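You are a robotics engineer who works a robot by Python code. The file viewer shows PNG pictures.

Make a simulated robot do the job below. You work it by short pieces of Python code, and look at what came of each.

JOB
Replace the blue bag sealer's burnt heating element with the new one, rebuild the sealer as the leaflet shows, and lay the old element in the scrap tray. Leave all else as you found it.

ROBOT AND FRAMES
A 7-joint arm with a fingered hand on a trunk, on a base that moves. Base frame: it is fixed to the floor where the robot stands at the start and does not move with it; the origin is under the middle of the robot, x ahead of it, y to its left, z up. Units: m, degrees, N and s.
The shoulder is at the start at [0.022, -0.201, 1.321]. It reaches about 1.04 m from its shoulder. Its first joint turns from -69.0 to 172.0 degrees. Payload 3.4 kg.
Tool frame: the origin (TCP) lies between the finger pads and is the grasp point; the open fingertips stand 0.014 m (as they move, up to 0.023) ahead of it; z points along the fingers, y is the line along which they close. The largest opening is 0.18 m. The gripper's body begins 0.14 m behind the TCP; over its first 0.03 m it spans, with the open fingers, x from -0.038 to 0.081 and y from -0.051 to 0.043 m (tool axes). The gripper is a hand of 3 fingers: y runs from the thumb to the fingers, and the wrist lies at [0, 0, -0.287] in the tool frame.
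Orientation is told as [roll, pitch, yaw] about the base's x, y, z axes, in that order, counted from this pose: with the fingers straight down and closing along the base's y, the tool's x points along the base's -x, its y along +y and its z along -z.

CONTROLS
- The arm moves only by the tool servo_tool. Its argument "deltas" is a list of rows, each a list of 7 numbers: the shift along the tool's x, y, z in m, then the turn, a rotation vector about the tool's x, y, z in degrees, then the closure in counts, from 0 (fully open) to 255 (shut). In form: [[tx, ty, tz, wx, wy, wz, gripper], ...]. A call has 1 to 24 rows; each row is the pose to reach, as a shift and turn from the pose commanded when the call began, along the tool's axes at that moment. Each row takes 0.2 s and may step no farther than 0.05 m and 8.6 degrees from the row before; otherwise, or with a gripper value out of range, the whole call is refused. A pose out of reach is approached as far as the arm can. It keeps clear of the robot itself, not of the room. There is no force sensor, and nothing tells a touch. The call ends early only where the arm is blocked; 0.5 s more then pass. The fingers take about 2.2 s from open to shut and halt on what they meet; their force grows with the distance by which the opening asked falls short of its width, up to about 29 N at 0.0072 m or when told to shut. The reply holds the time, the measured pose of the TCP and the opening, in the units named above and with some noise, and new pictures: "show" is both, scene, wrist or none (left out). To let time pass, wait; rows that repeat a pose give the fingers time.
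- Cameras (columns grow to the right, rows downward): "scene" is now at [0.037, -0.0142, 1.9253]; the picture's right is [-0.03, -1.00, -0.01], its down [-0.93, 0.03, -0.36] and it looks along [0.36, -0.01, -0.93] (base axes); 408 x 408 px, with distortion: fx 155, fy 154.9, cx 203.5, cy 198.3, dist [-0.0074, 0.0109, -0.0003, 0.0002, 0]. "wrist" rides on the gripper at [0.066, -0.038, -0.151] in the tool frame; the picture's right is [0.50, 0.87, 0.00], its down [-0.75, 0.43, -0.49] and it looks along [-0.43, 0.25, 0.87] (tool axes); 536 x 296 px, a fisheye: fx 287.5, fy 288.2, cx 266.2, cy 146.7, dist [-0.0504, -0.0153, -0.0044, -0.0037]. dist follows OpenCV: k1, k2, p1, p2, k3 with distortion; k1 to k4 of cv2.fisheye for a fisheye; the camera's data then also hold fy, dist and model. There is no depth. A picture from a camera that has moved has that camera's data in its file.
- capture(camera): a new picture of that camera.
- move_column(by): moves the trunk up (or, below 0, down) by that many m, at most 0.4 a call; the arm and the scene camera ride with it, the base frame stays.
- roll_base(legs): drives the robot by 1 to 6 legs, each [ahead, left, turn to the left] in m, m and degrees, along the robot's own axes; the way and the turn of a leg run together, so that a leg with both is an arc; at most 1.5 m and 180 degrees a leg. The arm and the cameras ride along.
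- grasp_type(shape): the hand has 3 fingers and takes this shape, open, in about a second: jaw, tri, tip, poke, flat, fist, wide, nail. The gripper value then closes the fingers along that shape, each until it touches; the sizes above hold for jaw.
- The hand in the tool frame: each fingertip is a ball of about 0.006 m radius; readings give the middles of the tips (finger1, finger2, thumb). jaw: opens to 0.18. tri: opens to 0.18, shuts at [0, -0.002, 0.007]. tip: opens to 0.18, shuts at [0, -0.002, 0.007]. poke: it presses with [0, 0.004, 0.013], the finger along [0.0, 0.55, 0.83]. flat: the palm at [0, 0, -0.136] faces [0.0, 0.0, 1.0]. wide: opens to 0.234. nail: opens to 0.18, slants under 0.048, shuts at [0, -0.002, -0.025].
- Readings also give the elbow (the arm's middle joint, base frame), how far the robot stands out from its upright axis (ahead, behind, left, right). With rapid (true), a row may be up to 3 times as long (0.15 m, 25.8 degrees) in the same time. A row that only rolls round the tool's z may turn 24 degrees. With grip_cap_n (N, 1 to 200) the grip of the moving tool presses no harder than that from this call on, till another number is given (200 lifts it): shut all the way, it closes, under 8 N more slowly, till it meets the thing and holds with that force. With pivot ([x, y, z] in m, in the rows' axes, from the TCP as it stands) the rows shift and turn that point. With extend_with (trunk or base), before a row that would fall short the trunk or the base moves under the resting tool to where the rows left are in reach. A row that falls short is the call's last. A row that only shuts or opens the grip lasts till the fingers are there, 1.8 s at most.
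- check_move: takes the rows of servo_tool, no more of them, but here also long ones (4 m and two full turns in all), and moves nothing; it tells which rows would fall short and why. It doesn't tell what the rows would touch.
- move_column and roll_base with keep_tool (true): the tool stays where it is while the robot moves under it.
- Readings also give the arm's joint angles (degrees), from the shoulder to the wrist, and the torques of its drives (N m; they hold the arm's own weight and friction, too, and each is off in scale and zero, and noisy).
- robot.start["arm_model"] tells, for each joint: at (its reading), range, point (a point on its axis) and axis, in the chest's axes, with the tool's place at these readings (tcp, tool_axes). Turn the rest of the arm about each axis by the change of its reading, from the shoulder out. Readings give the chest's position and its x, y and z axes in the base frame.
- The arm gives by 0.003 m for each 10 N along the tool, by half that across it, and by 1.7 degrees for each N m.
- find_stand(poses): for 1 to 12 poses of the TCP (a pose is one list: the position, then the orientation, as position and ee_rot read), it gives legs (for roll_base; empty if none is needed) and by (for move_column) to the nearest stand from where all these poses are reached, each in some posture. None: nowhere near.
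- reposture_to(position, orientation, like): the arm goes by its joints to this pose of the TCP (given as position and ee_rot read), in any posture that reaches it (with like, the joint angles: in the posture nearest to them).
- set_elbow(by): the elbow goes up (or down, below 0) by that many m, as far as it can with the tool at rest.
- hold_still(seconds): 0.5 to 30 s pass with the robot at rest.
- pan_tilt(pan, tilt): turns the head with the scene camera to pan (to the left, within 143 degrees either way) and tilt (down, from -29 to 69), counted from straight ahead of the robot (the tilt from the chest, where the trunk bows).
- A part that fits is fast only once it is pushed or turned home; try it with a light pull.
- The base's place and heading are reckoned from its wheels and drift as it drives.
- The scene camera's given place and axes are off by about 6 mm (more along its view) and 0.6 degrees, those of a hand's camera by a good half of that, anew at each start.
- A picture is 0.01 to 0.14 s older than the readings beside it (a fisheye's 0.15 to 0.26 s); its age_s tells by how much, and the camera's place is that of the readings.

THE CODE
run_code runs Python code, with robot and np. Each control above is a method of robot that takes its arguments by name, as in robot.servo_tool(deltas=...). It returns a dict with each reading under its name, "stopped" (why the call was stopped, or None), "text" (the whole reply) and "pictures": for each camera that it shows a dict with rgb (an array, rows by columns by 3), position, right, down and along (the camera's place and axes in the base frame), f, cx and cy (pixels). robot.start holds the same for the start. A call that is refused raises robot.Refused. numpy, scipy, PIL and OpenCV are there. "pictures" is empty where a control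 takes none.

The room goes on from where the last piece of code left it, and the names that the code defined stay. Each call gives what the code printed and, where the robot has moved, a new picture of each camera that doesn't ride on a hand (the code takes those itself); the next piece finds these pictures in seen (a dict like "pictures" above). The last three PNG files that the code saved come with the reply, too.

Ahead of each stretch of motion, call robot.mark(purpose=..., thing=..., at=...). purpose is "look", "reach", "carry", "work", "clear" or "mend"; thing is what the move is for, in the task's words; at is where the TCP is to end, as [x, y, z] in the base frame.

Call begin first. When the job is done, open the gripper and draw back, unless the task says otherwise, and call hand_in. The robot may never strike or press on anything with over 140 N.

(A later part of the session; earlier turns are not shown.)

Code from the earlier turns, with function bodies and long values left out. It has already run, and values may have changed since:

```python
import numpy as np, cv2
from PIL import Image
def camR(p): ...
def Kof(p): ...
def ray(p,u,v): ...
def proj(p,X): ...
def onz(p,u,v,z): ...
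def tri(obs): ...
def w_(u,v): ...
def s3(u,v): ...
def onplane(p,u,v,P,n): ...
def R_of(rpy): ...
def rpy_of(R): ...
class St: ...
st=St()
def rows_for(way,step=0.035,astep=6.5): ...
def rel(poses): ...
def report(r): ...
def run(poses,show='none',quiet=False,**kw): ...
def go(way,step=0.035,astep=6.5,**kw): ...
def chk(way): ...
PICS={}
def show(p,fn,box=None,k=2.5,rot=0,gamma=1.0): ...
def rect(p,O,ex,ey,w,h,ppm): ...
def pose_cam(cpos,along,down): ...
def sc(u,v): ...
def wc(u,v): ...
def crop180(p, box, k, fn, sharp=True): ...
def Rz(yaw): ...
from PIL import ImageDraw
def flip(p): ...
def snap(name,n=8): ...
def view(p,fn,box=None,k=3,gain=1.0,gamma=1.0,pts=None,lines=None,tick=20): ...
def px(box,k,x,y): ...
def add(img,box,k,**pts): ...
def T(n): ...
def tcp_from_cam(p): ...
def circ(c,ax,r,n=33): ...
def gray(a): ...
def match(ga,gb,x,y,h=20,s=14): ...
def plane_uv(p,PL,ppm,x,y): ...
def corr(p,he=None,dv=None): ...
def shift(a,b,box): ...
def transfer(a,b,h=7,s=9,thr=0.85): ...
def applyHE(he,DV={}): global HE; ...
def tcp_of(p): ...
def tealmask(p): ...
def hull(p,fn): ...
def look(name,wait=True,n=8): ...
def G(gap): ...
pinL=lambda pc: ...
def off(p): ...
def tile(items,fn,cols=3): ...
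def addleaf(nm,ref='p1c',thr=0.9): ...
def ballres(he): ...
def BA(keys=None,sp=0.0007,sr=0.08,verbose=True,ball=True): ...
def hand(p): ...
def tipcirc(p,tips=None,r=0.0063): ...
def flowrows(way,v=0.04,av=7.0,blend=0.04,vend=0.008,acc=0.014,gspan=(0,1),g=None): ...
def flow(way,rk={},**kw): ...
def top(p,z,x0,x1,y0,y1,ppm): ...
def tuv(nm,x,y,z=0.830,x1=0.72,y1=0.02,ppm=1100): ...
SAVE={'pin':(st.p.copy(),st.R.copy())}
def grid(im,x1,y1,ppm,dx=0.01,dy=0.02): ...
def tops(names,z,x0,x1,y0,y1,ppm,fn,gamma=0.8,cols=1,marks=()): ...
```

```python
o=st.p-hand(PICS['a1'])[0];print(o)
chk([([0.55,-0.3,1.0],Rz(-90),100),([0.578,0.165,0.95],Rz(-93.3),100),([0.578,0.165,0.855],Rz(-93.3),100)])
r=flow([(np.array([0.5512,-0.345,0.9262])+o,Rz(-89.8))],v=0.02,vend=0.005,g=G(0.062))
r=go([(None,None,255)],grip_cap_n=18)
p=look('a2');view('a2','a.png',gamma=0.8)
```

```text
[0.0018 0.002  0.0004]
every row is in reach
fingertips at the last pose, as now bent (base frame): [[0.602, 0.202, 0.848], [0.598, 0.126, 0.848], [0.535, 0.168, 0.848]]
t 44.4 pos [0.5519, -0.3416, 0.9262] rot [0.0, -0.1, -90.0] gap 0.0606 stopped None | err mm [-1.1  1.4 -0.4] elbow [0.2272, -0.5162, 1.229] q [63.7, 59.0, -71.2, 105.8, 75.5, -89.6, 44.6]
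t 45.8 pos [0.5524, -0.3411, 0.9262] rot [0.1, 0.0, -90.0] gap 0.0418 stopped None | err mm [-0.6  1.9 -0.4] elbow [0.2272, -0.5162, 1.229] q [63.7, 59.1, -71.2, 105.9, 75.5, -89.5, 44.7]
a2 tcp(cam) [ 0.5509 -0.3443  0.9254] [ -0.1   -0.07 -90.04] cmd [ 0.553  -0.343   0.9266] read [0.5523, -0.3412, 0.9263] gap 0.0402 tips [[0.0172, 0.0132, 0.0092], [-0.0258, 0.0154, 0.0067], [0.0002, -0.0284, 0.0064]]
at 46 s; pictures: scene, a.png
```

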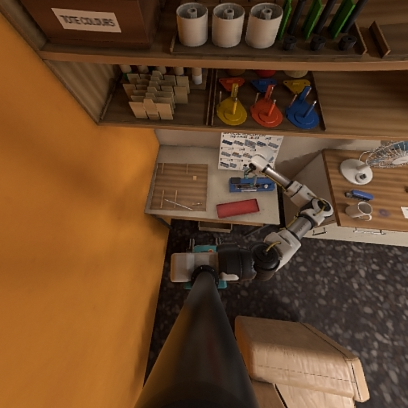

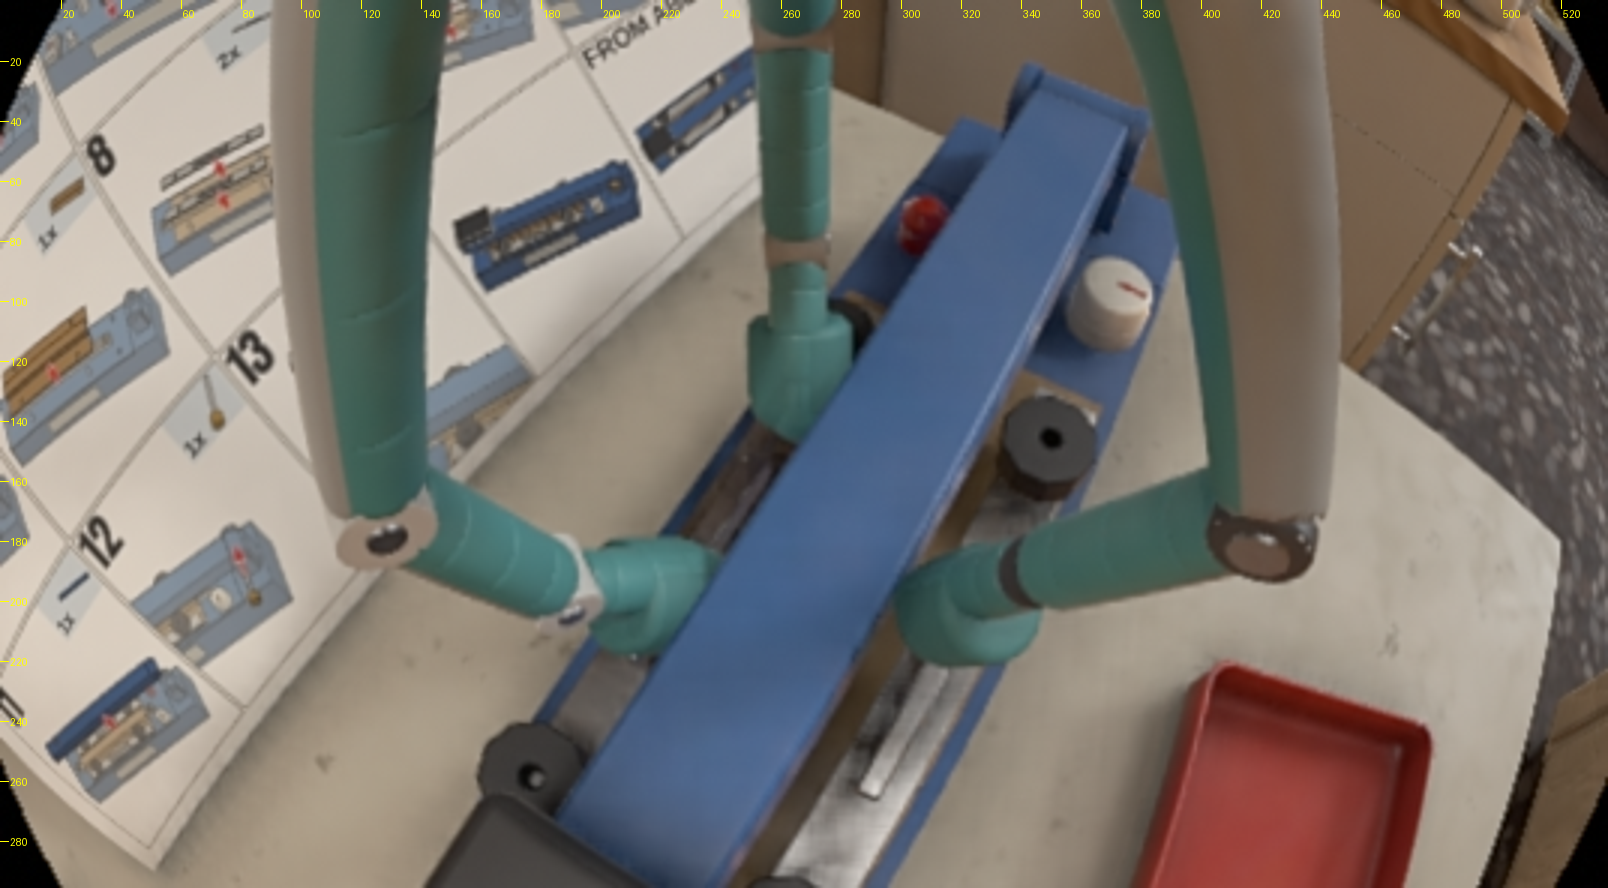

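```python
SAVE['arm_home']=(st.p.copy(),st.R.copy())
robot.mark(purpose='carry',thing='sealer arm',at=[0.578,0.165,0.86])
r=go([(st.p+[0,0,0.012],None,None,0.003),(st.p+[0,0,0.035],None,None,0.008)])
p=look('a3');view('a3','a.png',gamma=0.8)
```

```text
t 48.3 pos [0.5518, -0.3411, 0.9603] rot [0.1, 0.0, -89.8] gap 0.0323 stopped None | err mm [-1.2  1.9 -1.3] elbow [0.2273, -0.5164, 1.2388] q [66.2, 59.6, -69.2, 107.3, 78.0, -93.1, 44.8]
a3 tcp(cam) [ 0.5516 -0.3428  0.9609] [  0.06   0.12 -89.69] cmd [ 0.553  -0.343   0.9616] read [0.5517, -0.3411, 0.9605] gap 0.0323 tips [[0.0009, 0.0103, 0.0039], [-0.0095, 0.0107, 0.0024], [-0.0004, -0.0281, 0.007]]
at 49 s; pictures: scene, a.png
```

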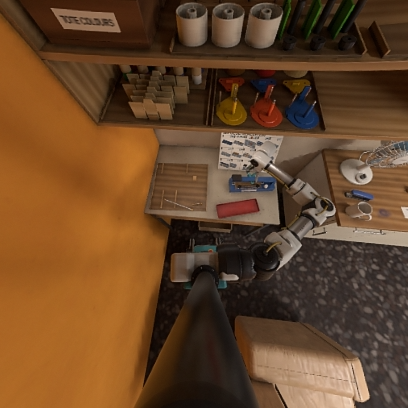

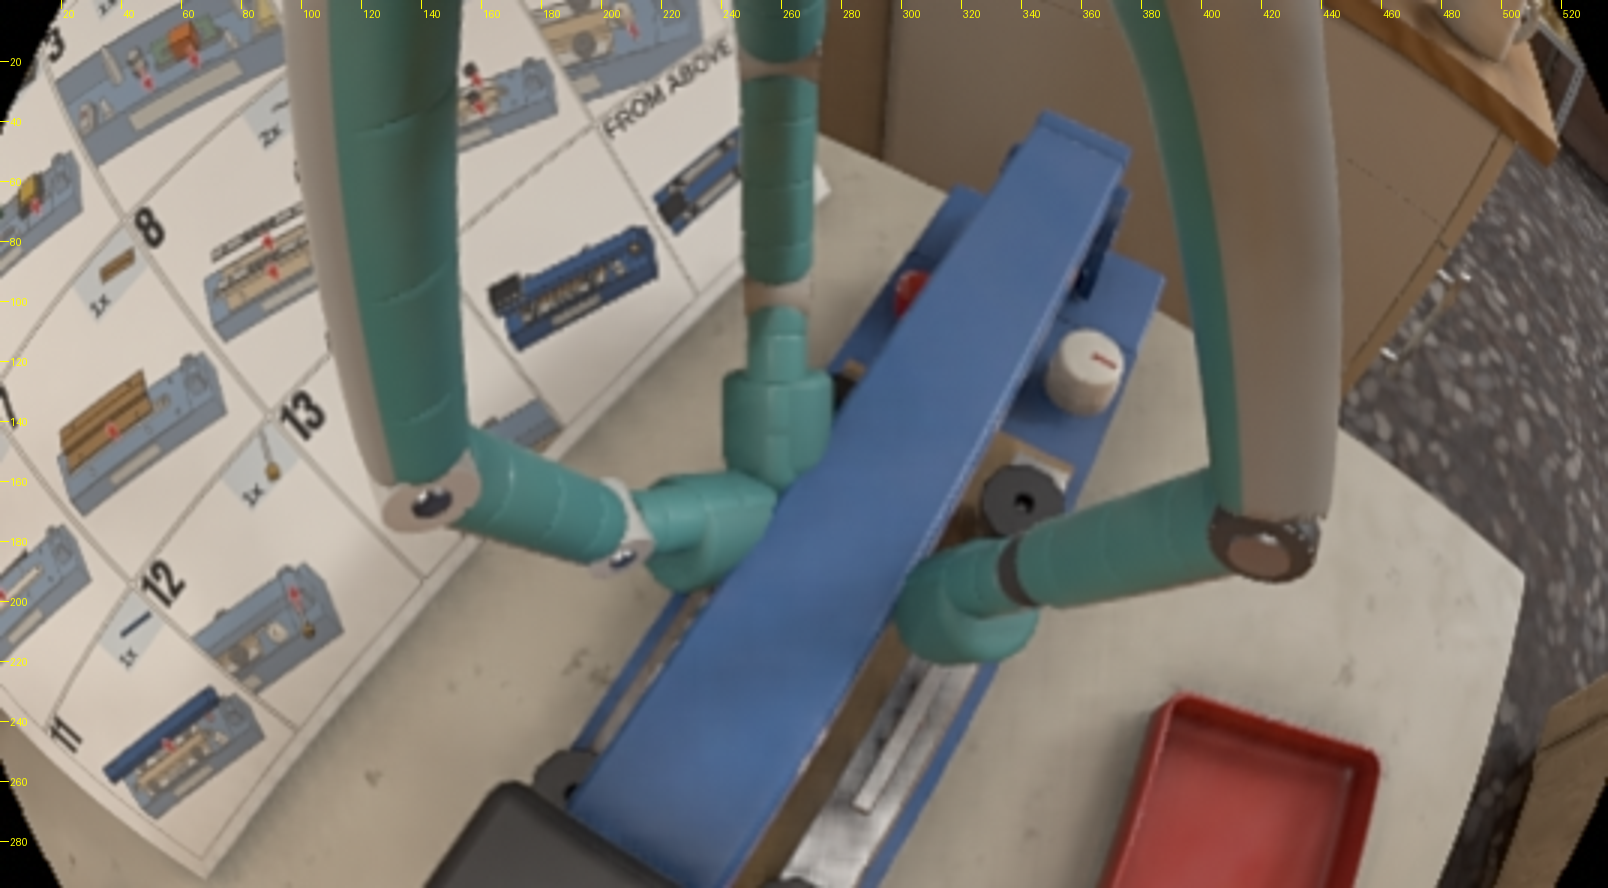

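```python
tile([(n,b,8,dict(gamma=0.6,tick=10)) for n,b in(('a2',(315,10,405,110)),('a3',(315,20,405,120)),('a2',(135,230,255,296)),('a3',(135,230,255,296)))],'a.png',2)
print(st.last['joint torques'],PICS['a2']['read']['joint torques'],PICS['a1']['read']['joint torques'])
```

```text
[19.92, 5.32, 11.26, 0.9, -0.97, -0.19, 0.11] [17.89, 7.28, 9.1, 0.84, -0.64, -0.66, -0.08] [18.23, 5.46, 10.2, 0.61, -0.84, -0.01, -0.04]
at 49 s; pictures: a.png
```

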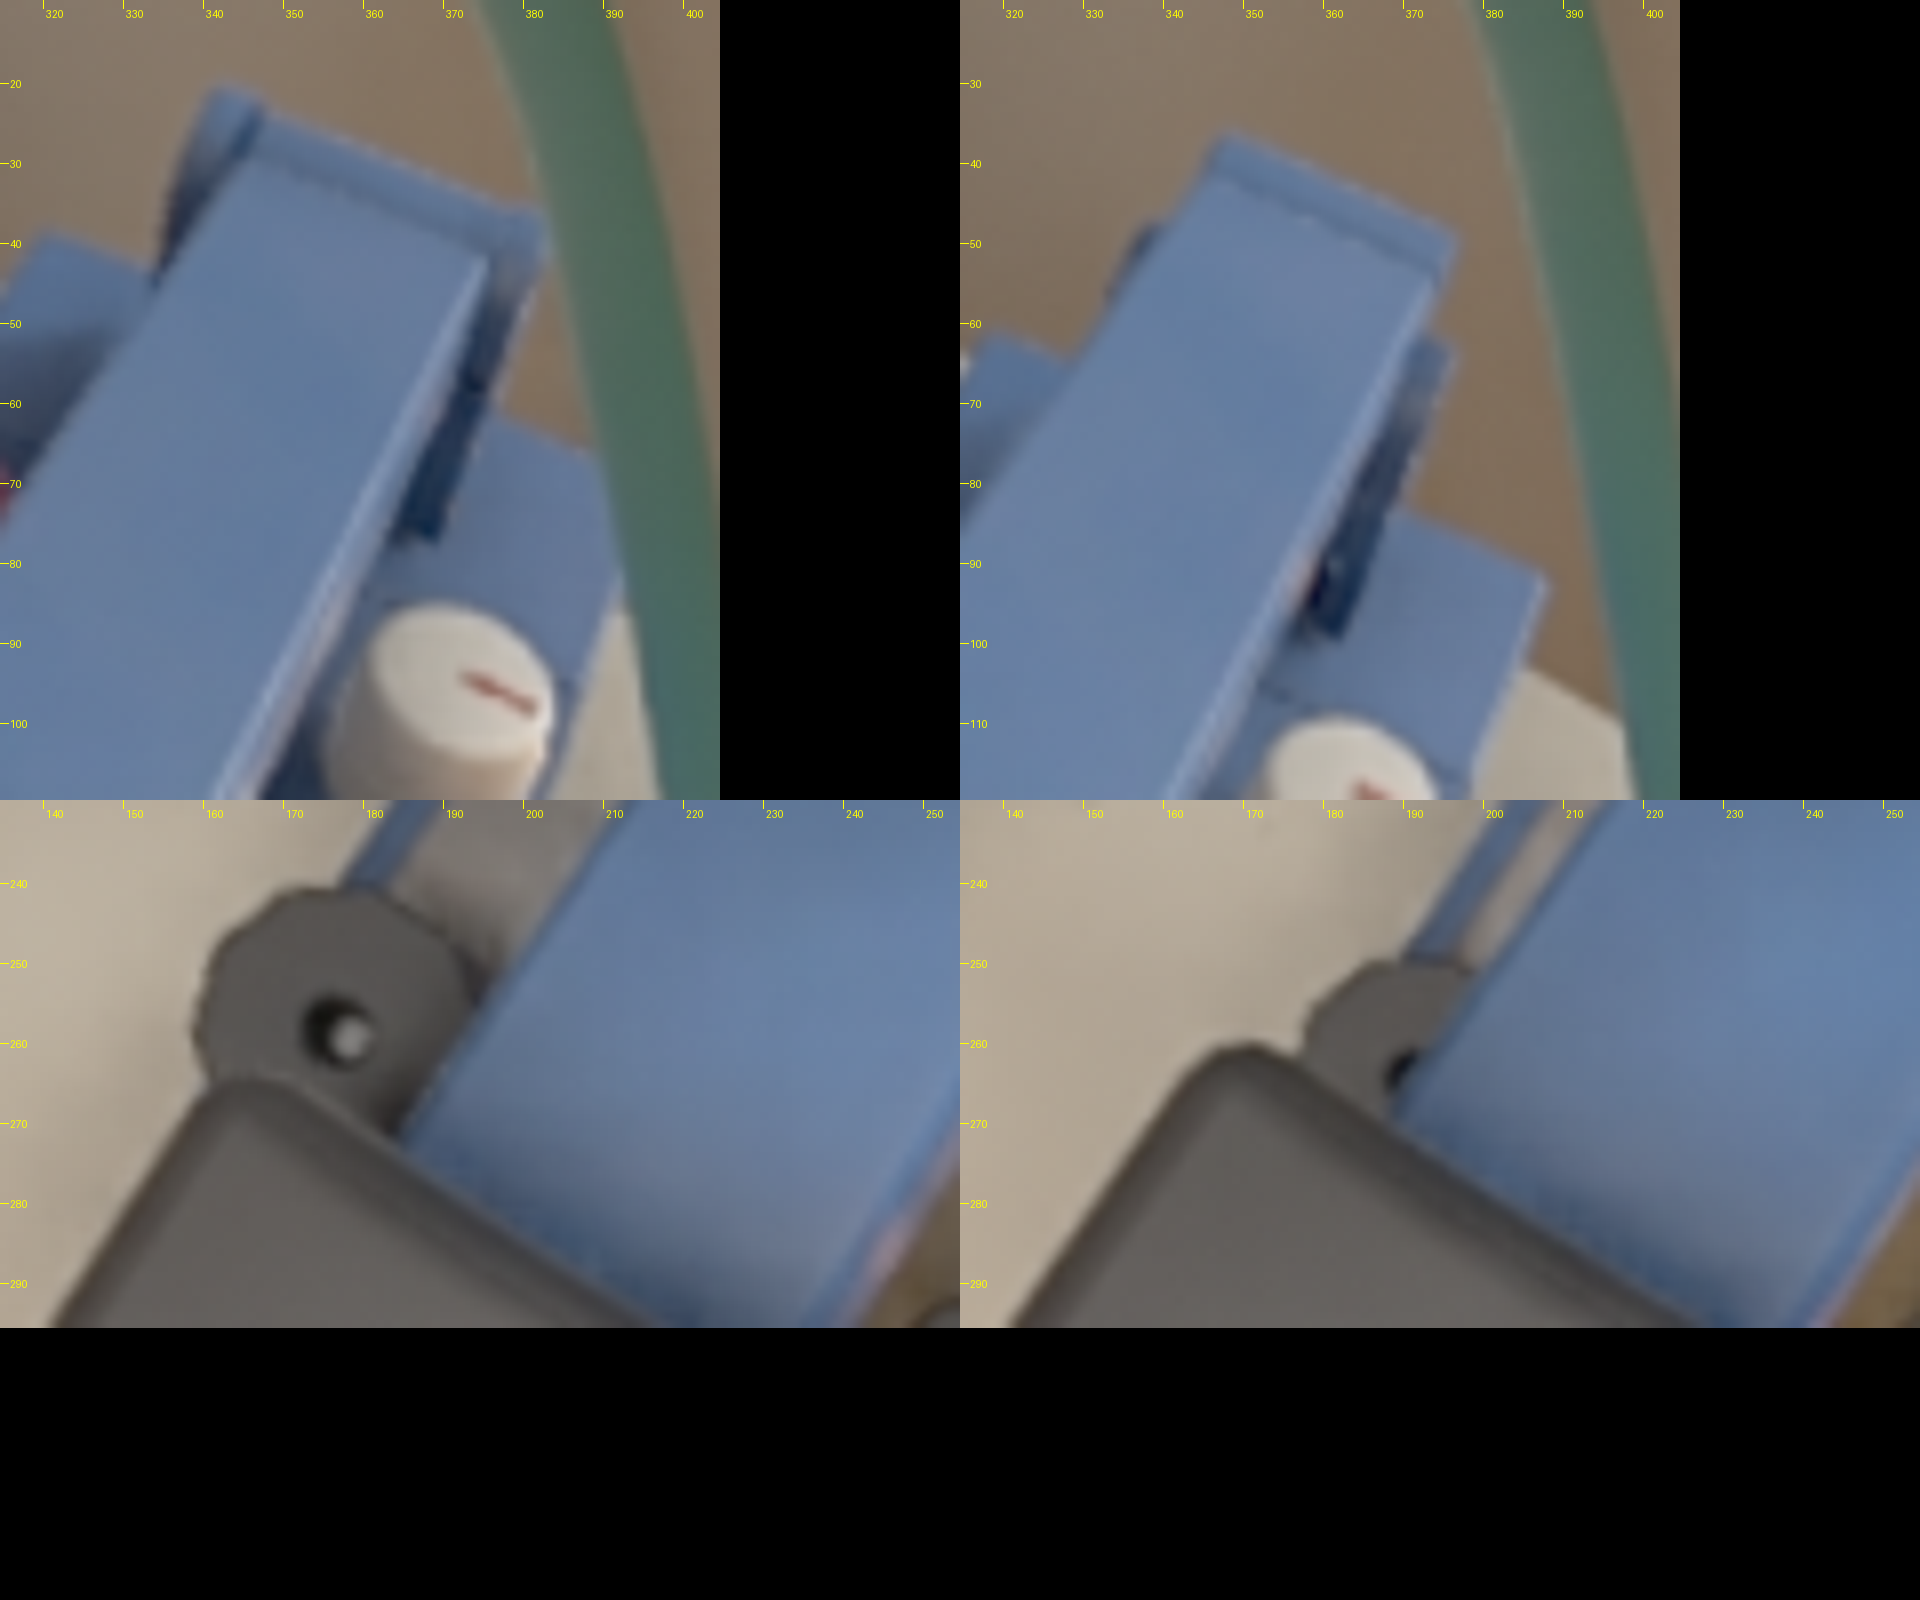

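```python
robot.mark(purpose='mend',thing='sealer arm',at=[0.551,-0.355,0.924])
r=go([(SAVE['arm_home'][0]+[0,0,0.012],None,None,0.008),(SAVE['arm_home'][0]+[0,0,0.001],None,None,0.004)])
p=look('a4')
r=go([(None,None,G(0.062))])
p=look('a5')
view('a4','a.png',gamma=0.8);view('a5','b.png',gamma=0.8)
tops(['a2','a5'],0.928,0.50,0.59,-0.55,-0.23,4000,'c.png')
```

```text
t 50.3 pos [0.5515, -0.3409, 0.9286] rot [0.1, -0.1, -89.8] gap 0.0327 stopped None | err mm [-1.5  2.1  1. ] elbow [0.2265, -0.5169, 1.227] q [63.4, 59.0, -70.2, 106.0, 75.5, -90.1, 44.3]
a4 tcp(cam) [ 0.5509 -0.3436  0.929 ] [ -0.05  -0.01 -89.71] cmd [ 0.553  -0.343   0.9276] read [0.5515, -0.3409, 0.9284] gap 0.0328 tips [[0.0009, 0.0103, 0.0039], [-0.0077, 0.0112, 0.0027], [-0.0004, -0.0281, 0.007]]
t 52.4 pos [0.551, -0.3418, 0.9269] rot [0.0, 0.0, -89.9] gap 0.0632 stopped None | err mm [-2.   1.2 -0.7] elbow [0.2231, -0.5129, 1.2279] q [63.2, 59.0, -70.3, 105.9, 75.4, -90.0, 44.4]
a5 tcp(cam) [ 0.5508 -0.3436  0.9272] [ -0.06  -0.05 -89.77] cmd [ 0.553  -0.343   0.9276] read [0.5512, -0.3417, 0.927] gap 0.0632 tips [[0.0326, 0.0193, 0.0071], [-0.0312, 0.0196, 0.0062], [0.0004, -0.0378, 0.0076]]
at 53 s; pictures: scene, a.png, b.png, c.png
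```

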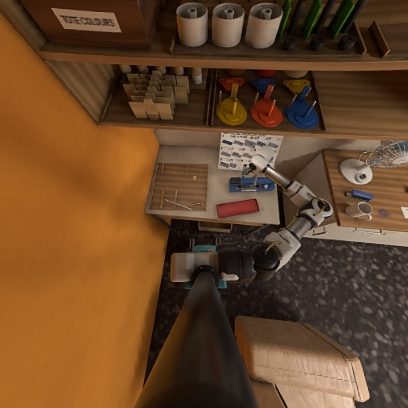

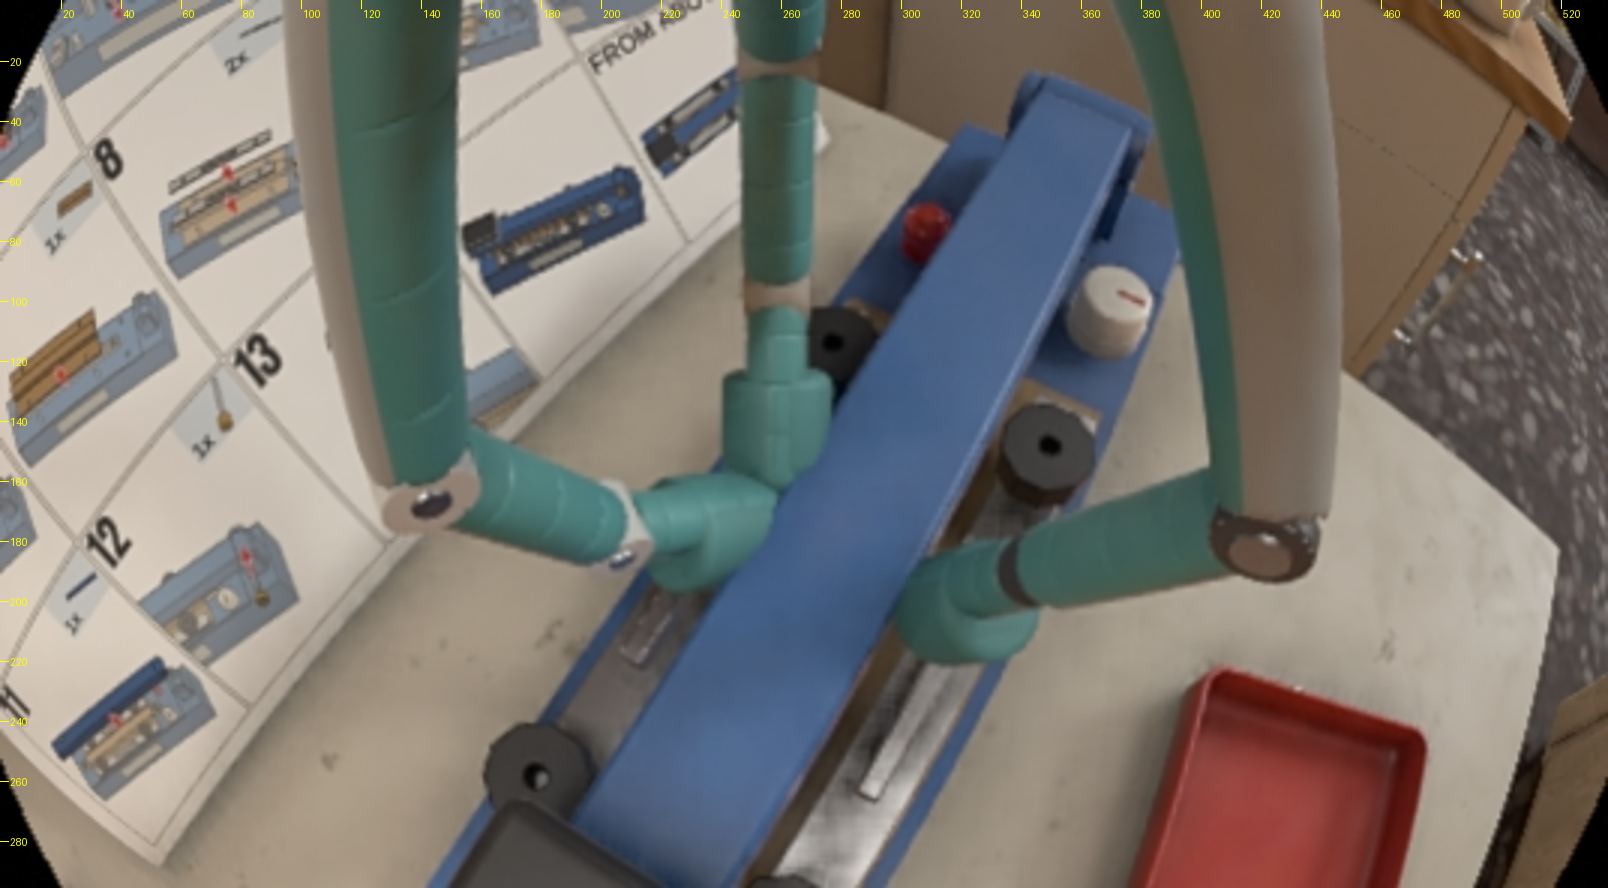

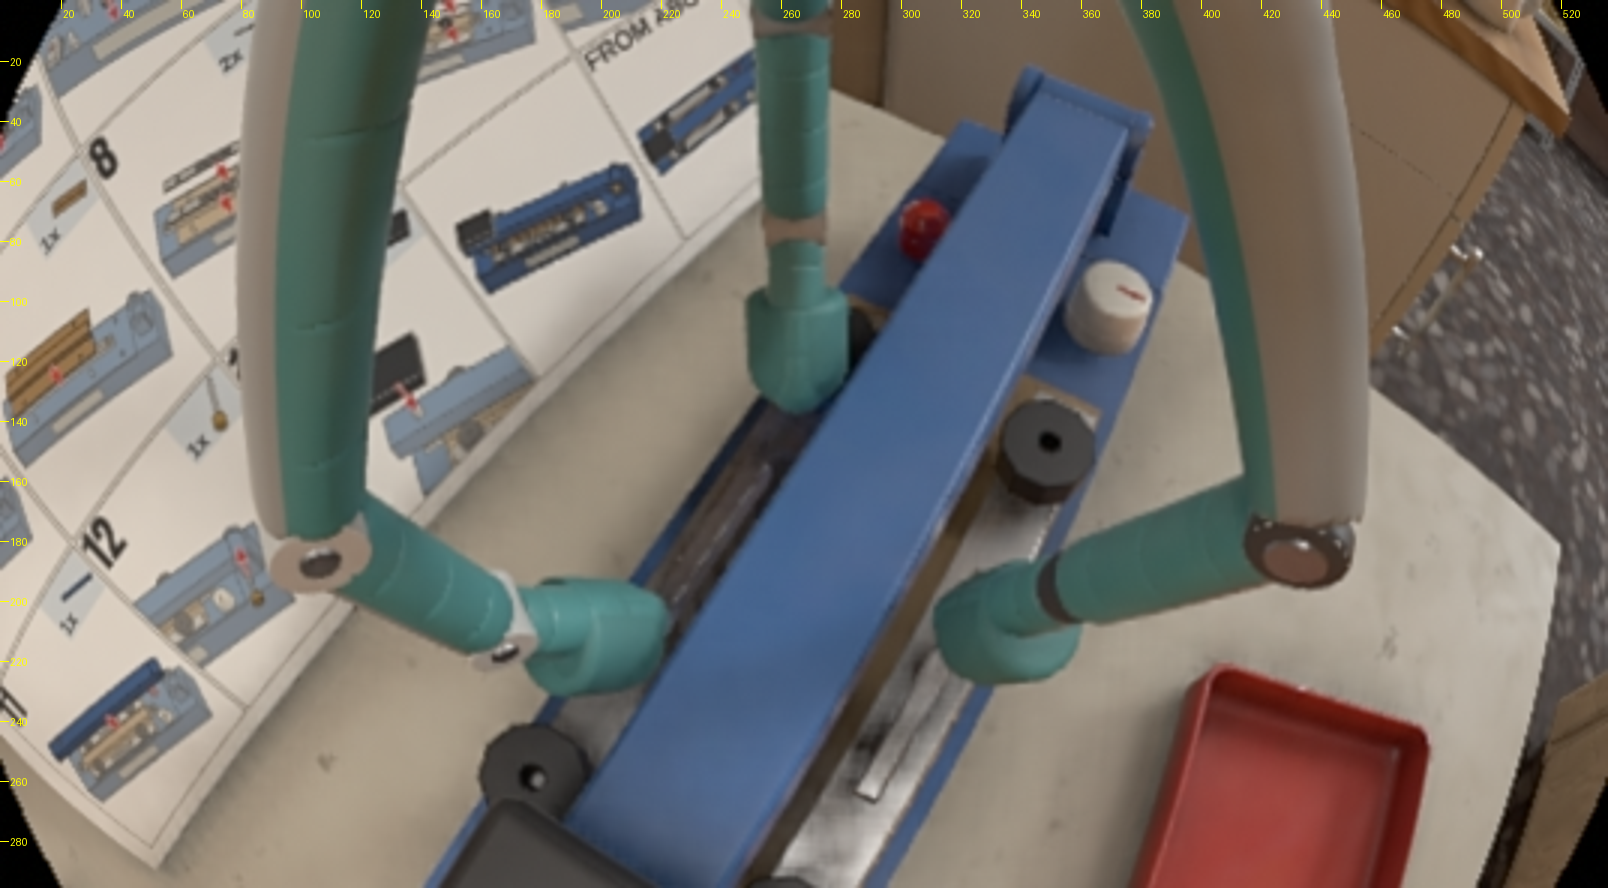

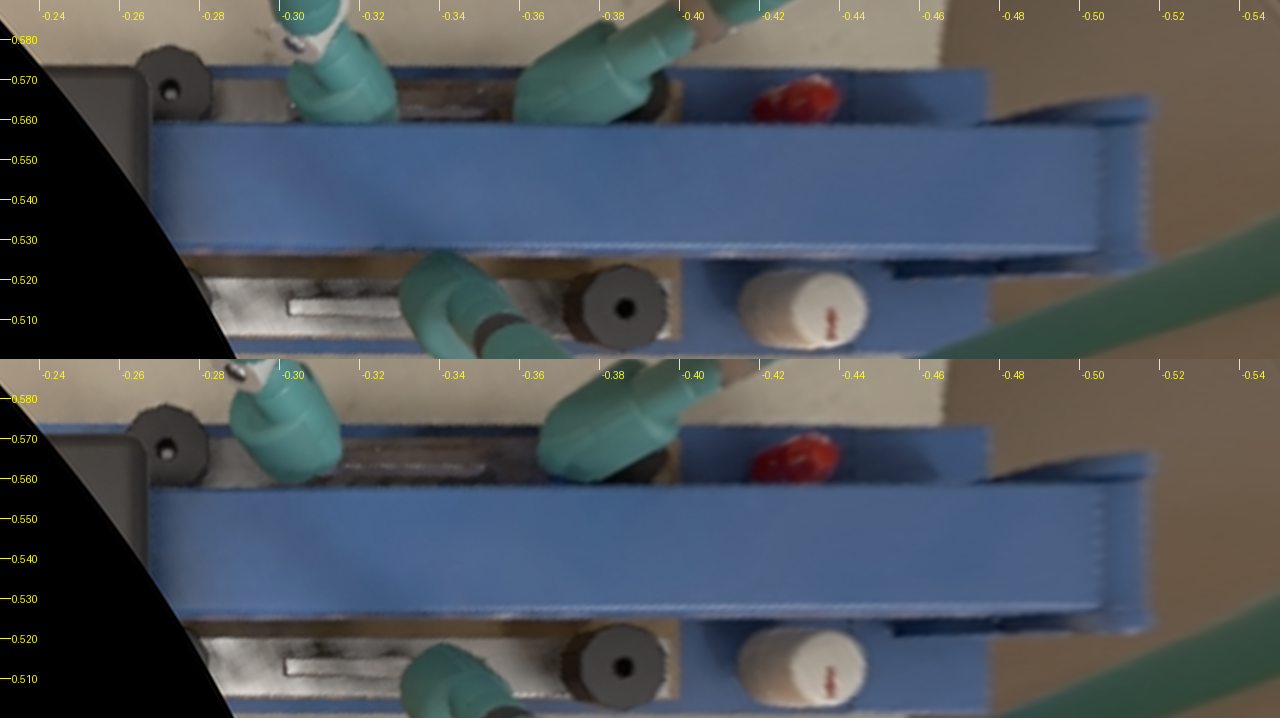

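```python
r=go([(st.p+[0.0,-0.008,-0.002],None,G(0.055))],step=0.004)
r=go([(None,None,G(0.0375))],grip_cap_n=200)
p=look('a6');view('a6','a.png',gamma=0.8)
```

```text
t 53.8 pos [0.5525, -0.3506, 0.9248] rot [0.0, 0.0, -89.9] gap 0.0544 stopped None | err mm [-0.5  0.4 -0.8] elbow [0.2224, -0.5159, 1.2278] q [62.9, 59.5, -70.1, 105.3, 75.5, -89.6, 43.3]
t 55.2 pos [0.553, -0.3506, 0.9246] rot [0.0, 0.0, -89.9] gap 0.0384 stopped None | err mm [ 0.   0.4 -1. ] elbow [0.2224, -0.5159, 1.2278] q [62.9, 59.5, -70.2, 105.3, 75.4, -89.5, 43.4]
a6 tcp(cam) [ 0.5516 -0.3512  0.9255] [ -0.05   0.15 -89.88] cmd [ 0.553  -0.351   0.9256] read [0.5526, -0.3505, 0.9244] gap 0.0416 tips [[0.0167, 0.0107, 0.0054], [-0.0177, 0.0109, 0.0051], [0.0001, -0.028, 0.0059]]
at 56 s; pictures: scene, a.png
```

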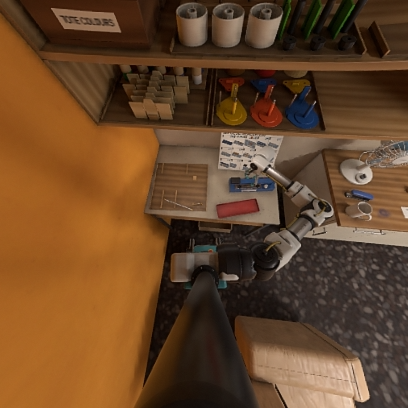

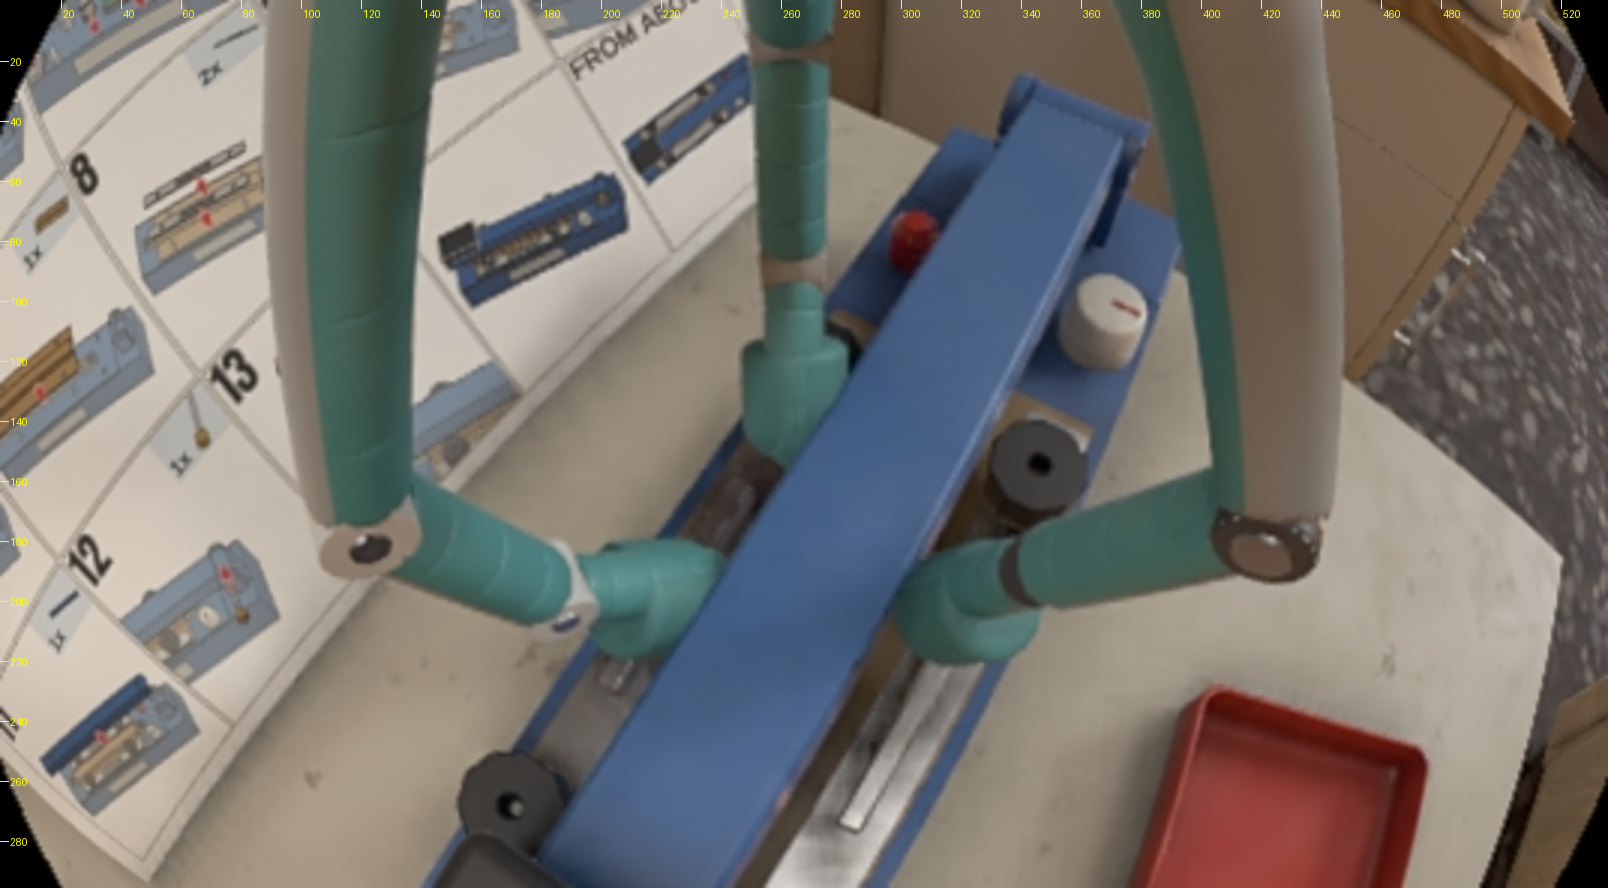

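```python
SAVE['arm_home']=(st.p.copy(),st.R.copy())
robot.mark(purpose='carry',thing='sealer arm',at=[0.578,0.16,0.86])
r=go([(st.p+[0,0,0.012],None,None,0.004),(st.p+[0,0,0.04],None,None,0.01)])
p=look('a7');view('a7','a.png',gamma=0.8)
```

```text
t 57.4 pos [0.5519, -0.3512, 0.9667] rot [0.0, -0.1, -89.9] gap 0.039 stopped None | err mm [-1.1 -0.2  1.1] elbow [0.2247, -0.5231, 1.2462] q [67.1, 60.3, -69.5, 106.9, 78.7, -93.3, 44.1]
a7 tcp(cam) [ 0.5516 -0.3518  0.9658] [ -0.06  -0.04 -89.78] cmd [ 0.553  -0.351   0.9656] read [0.552, -0.3512, 0.9668] gap 0.039 tips [[0.014, 0.0127, 0.0055], [-0.0127, 0.0107, 0.0039], [0.0, -0.027, 0.0069]]
at 58 s; pictures: scene, a.png
```

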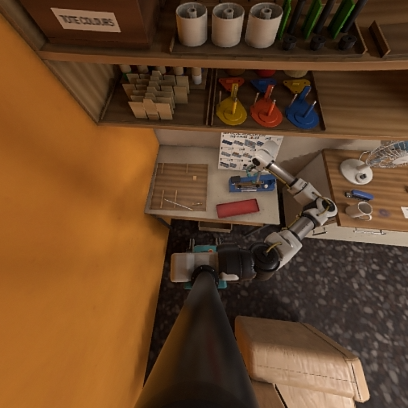

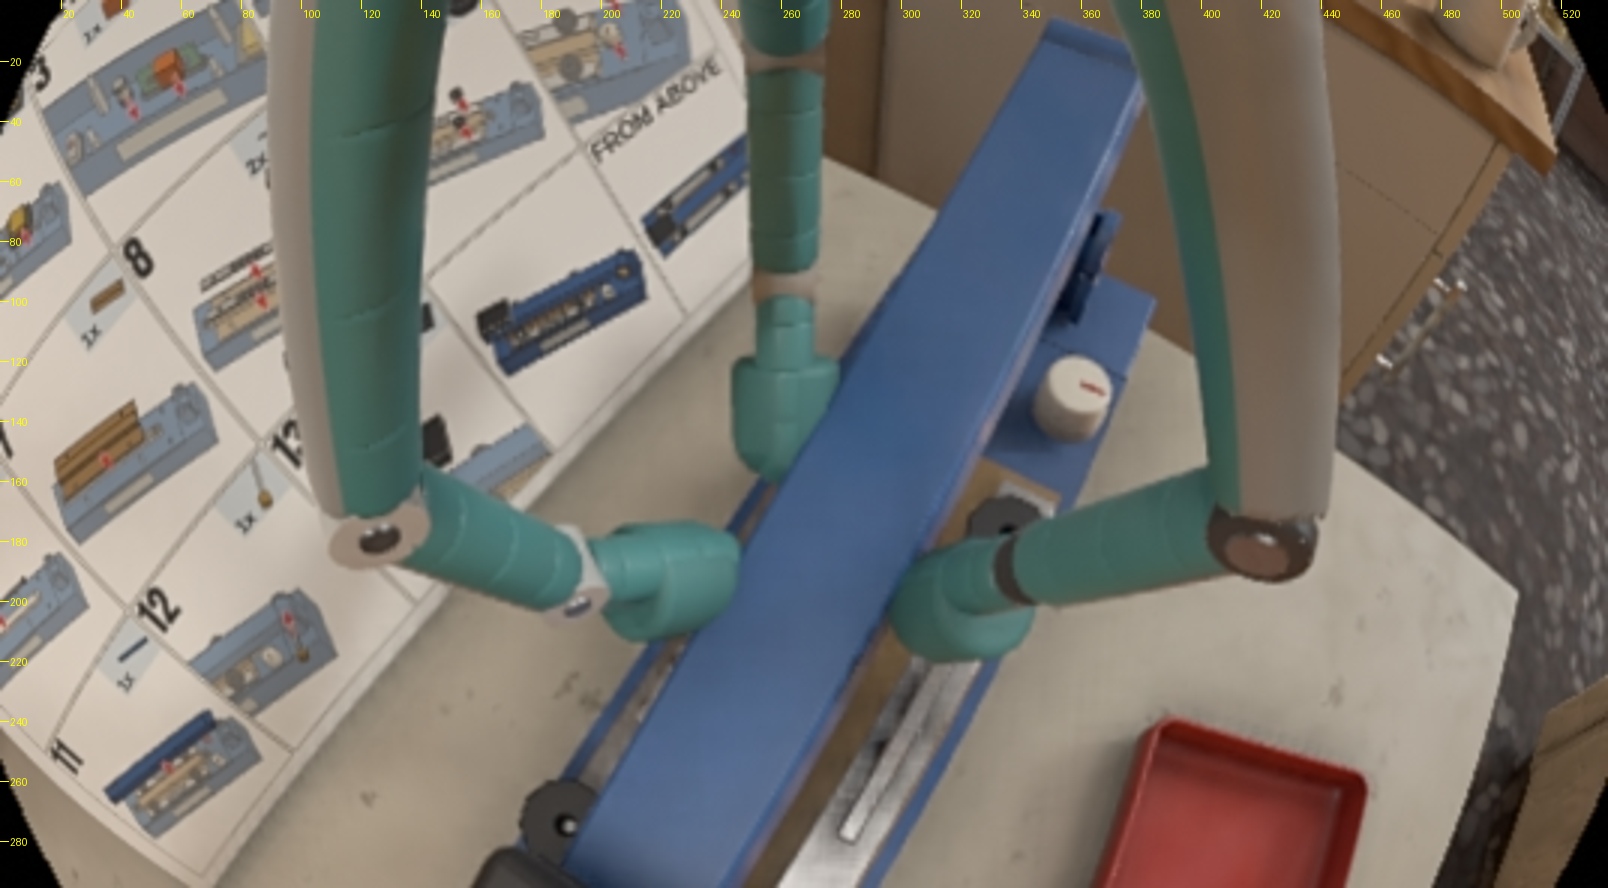

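```python
tile([(n,b,7,dict(gamma=0.6,tick=10)) for n,b in(('a6',(310,5,400,105)),('a7',(310,0,400,100)),('a6',(135,225,260,296)),('a7',(135,225,260,296)))],'a.png',2)
tile([(n,(190,100,360,240),5,dict(gamma=0.6,tick=10)) for n in('a2','a3','a6','a7')],'b.png',2)
sv=np.mean([robot.capture(camera='scene')['pictures']['scene']['rgb'].astype(float) for i in range(6)],0)
Image.fromarray(sv.astype(np.uint8)).crop((215,150,295,210)).resize((1120,840),Image.LANCZOS).save('c.png')
```

```text
at 58 s; pictures: a.png, b.png, c.png
```

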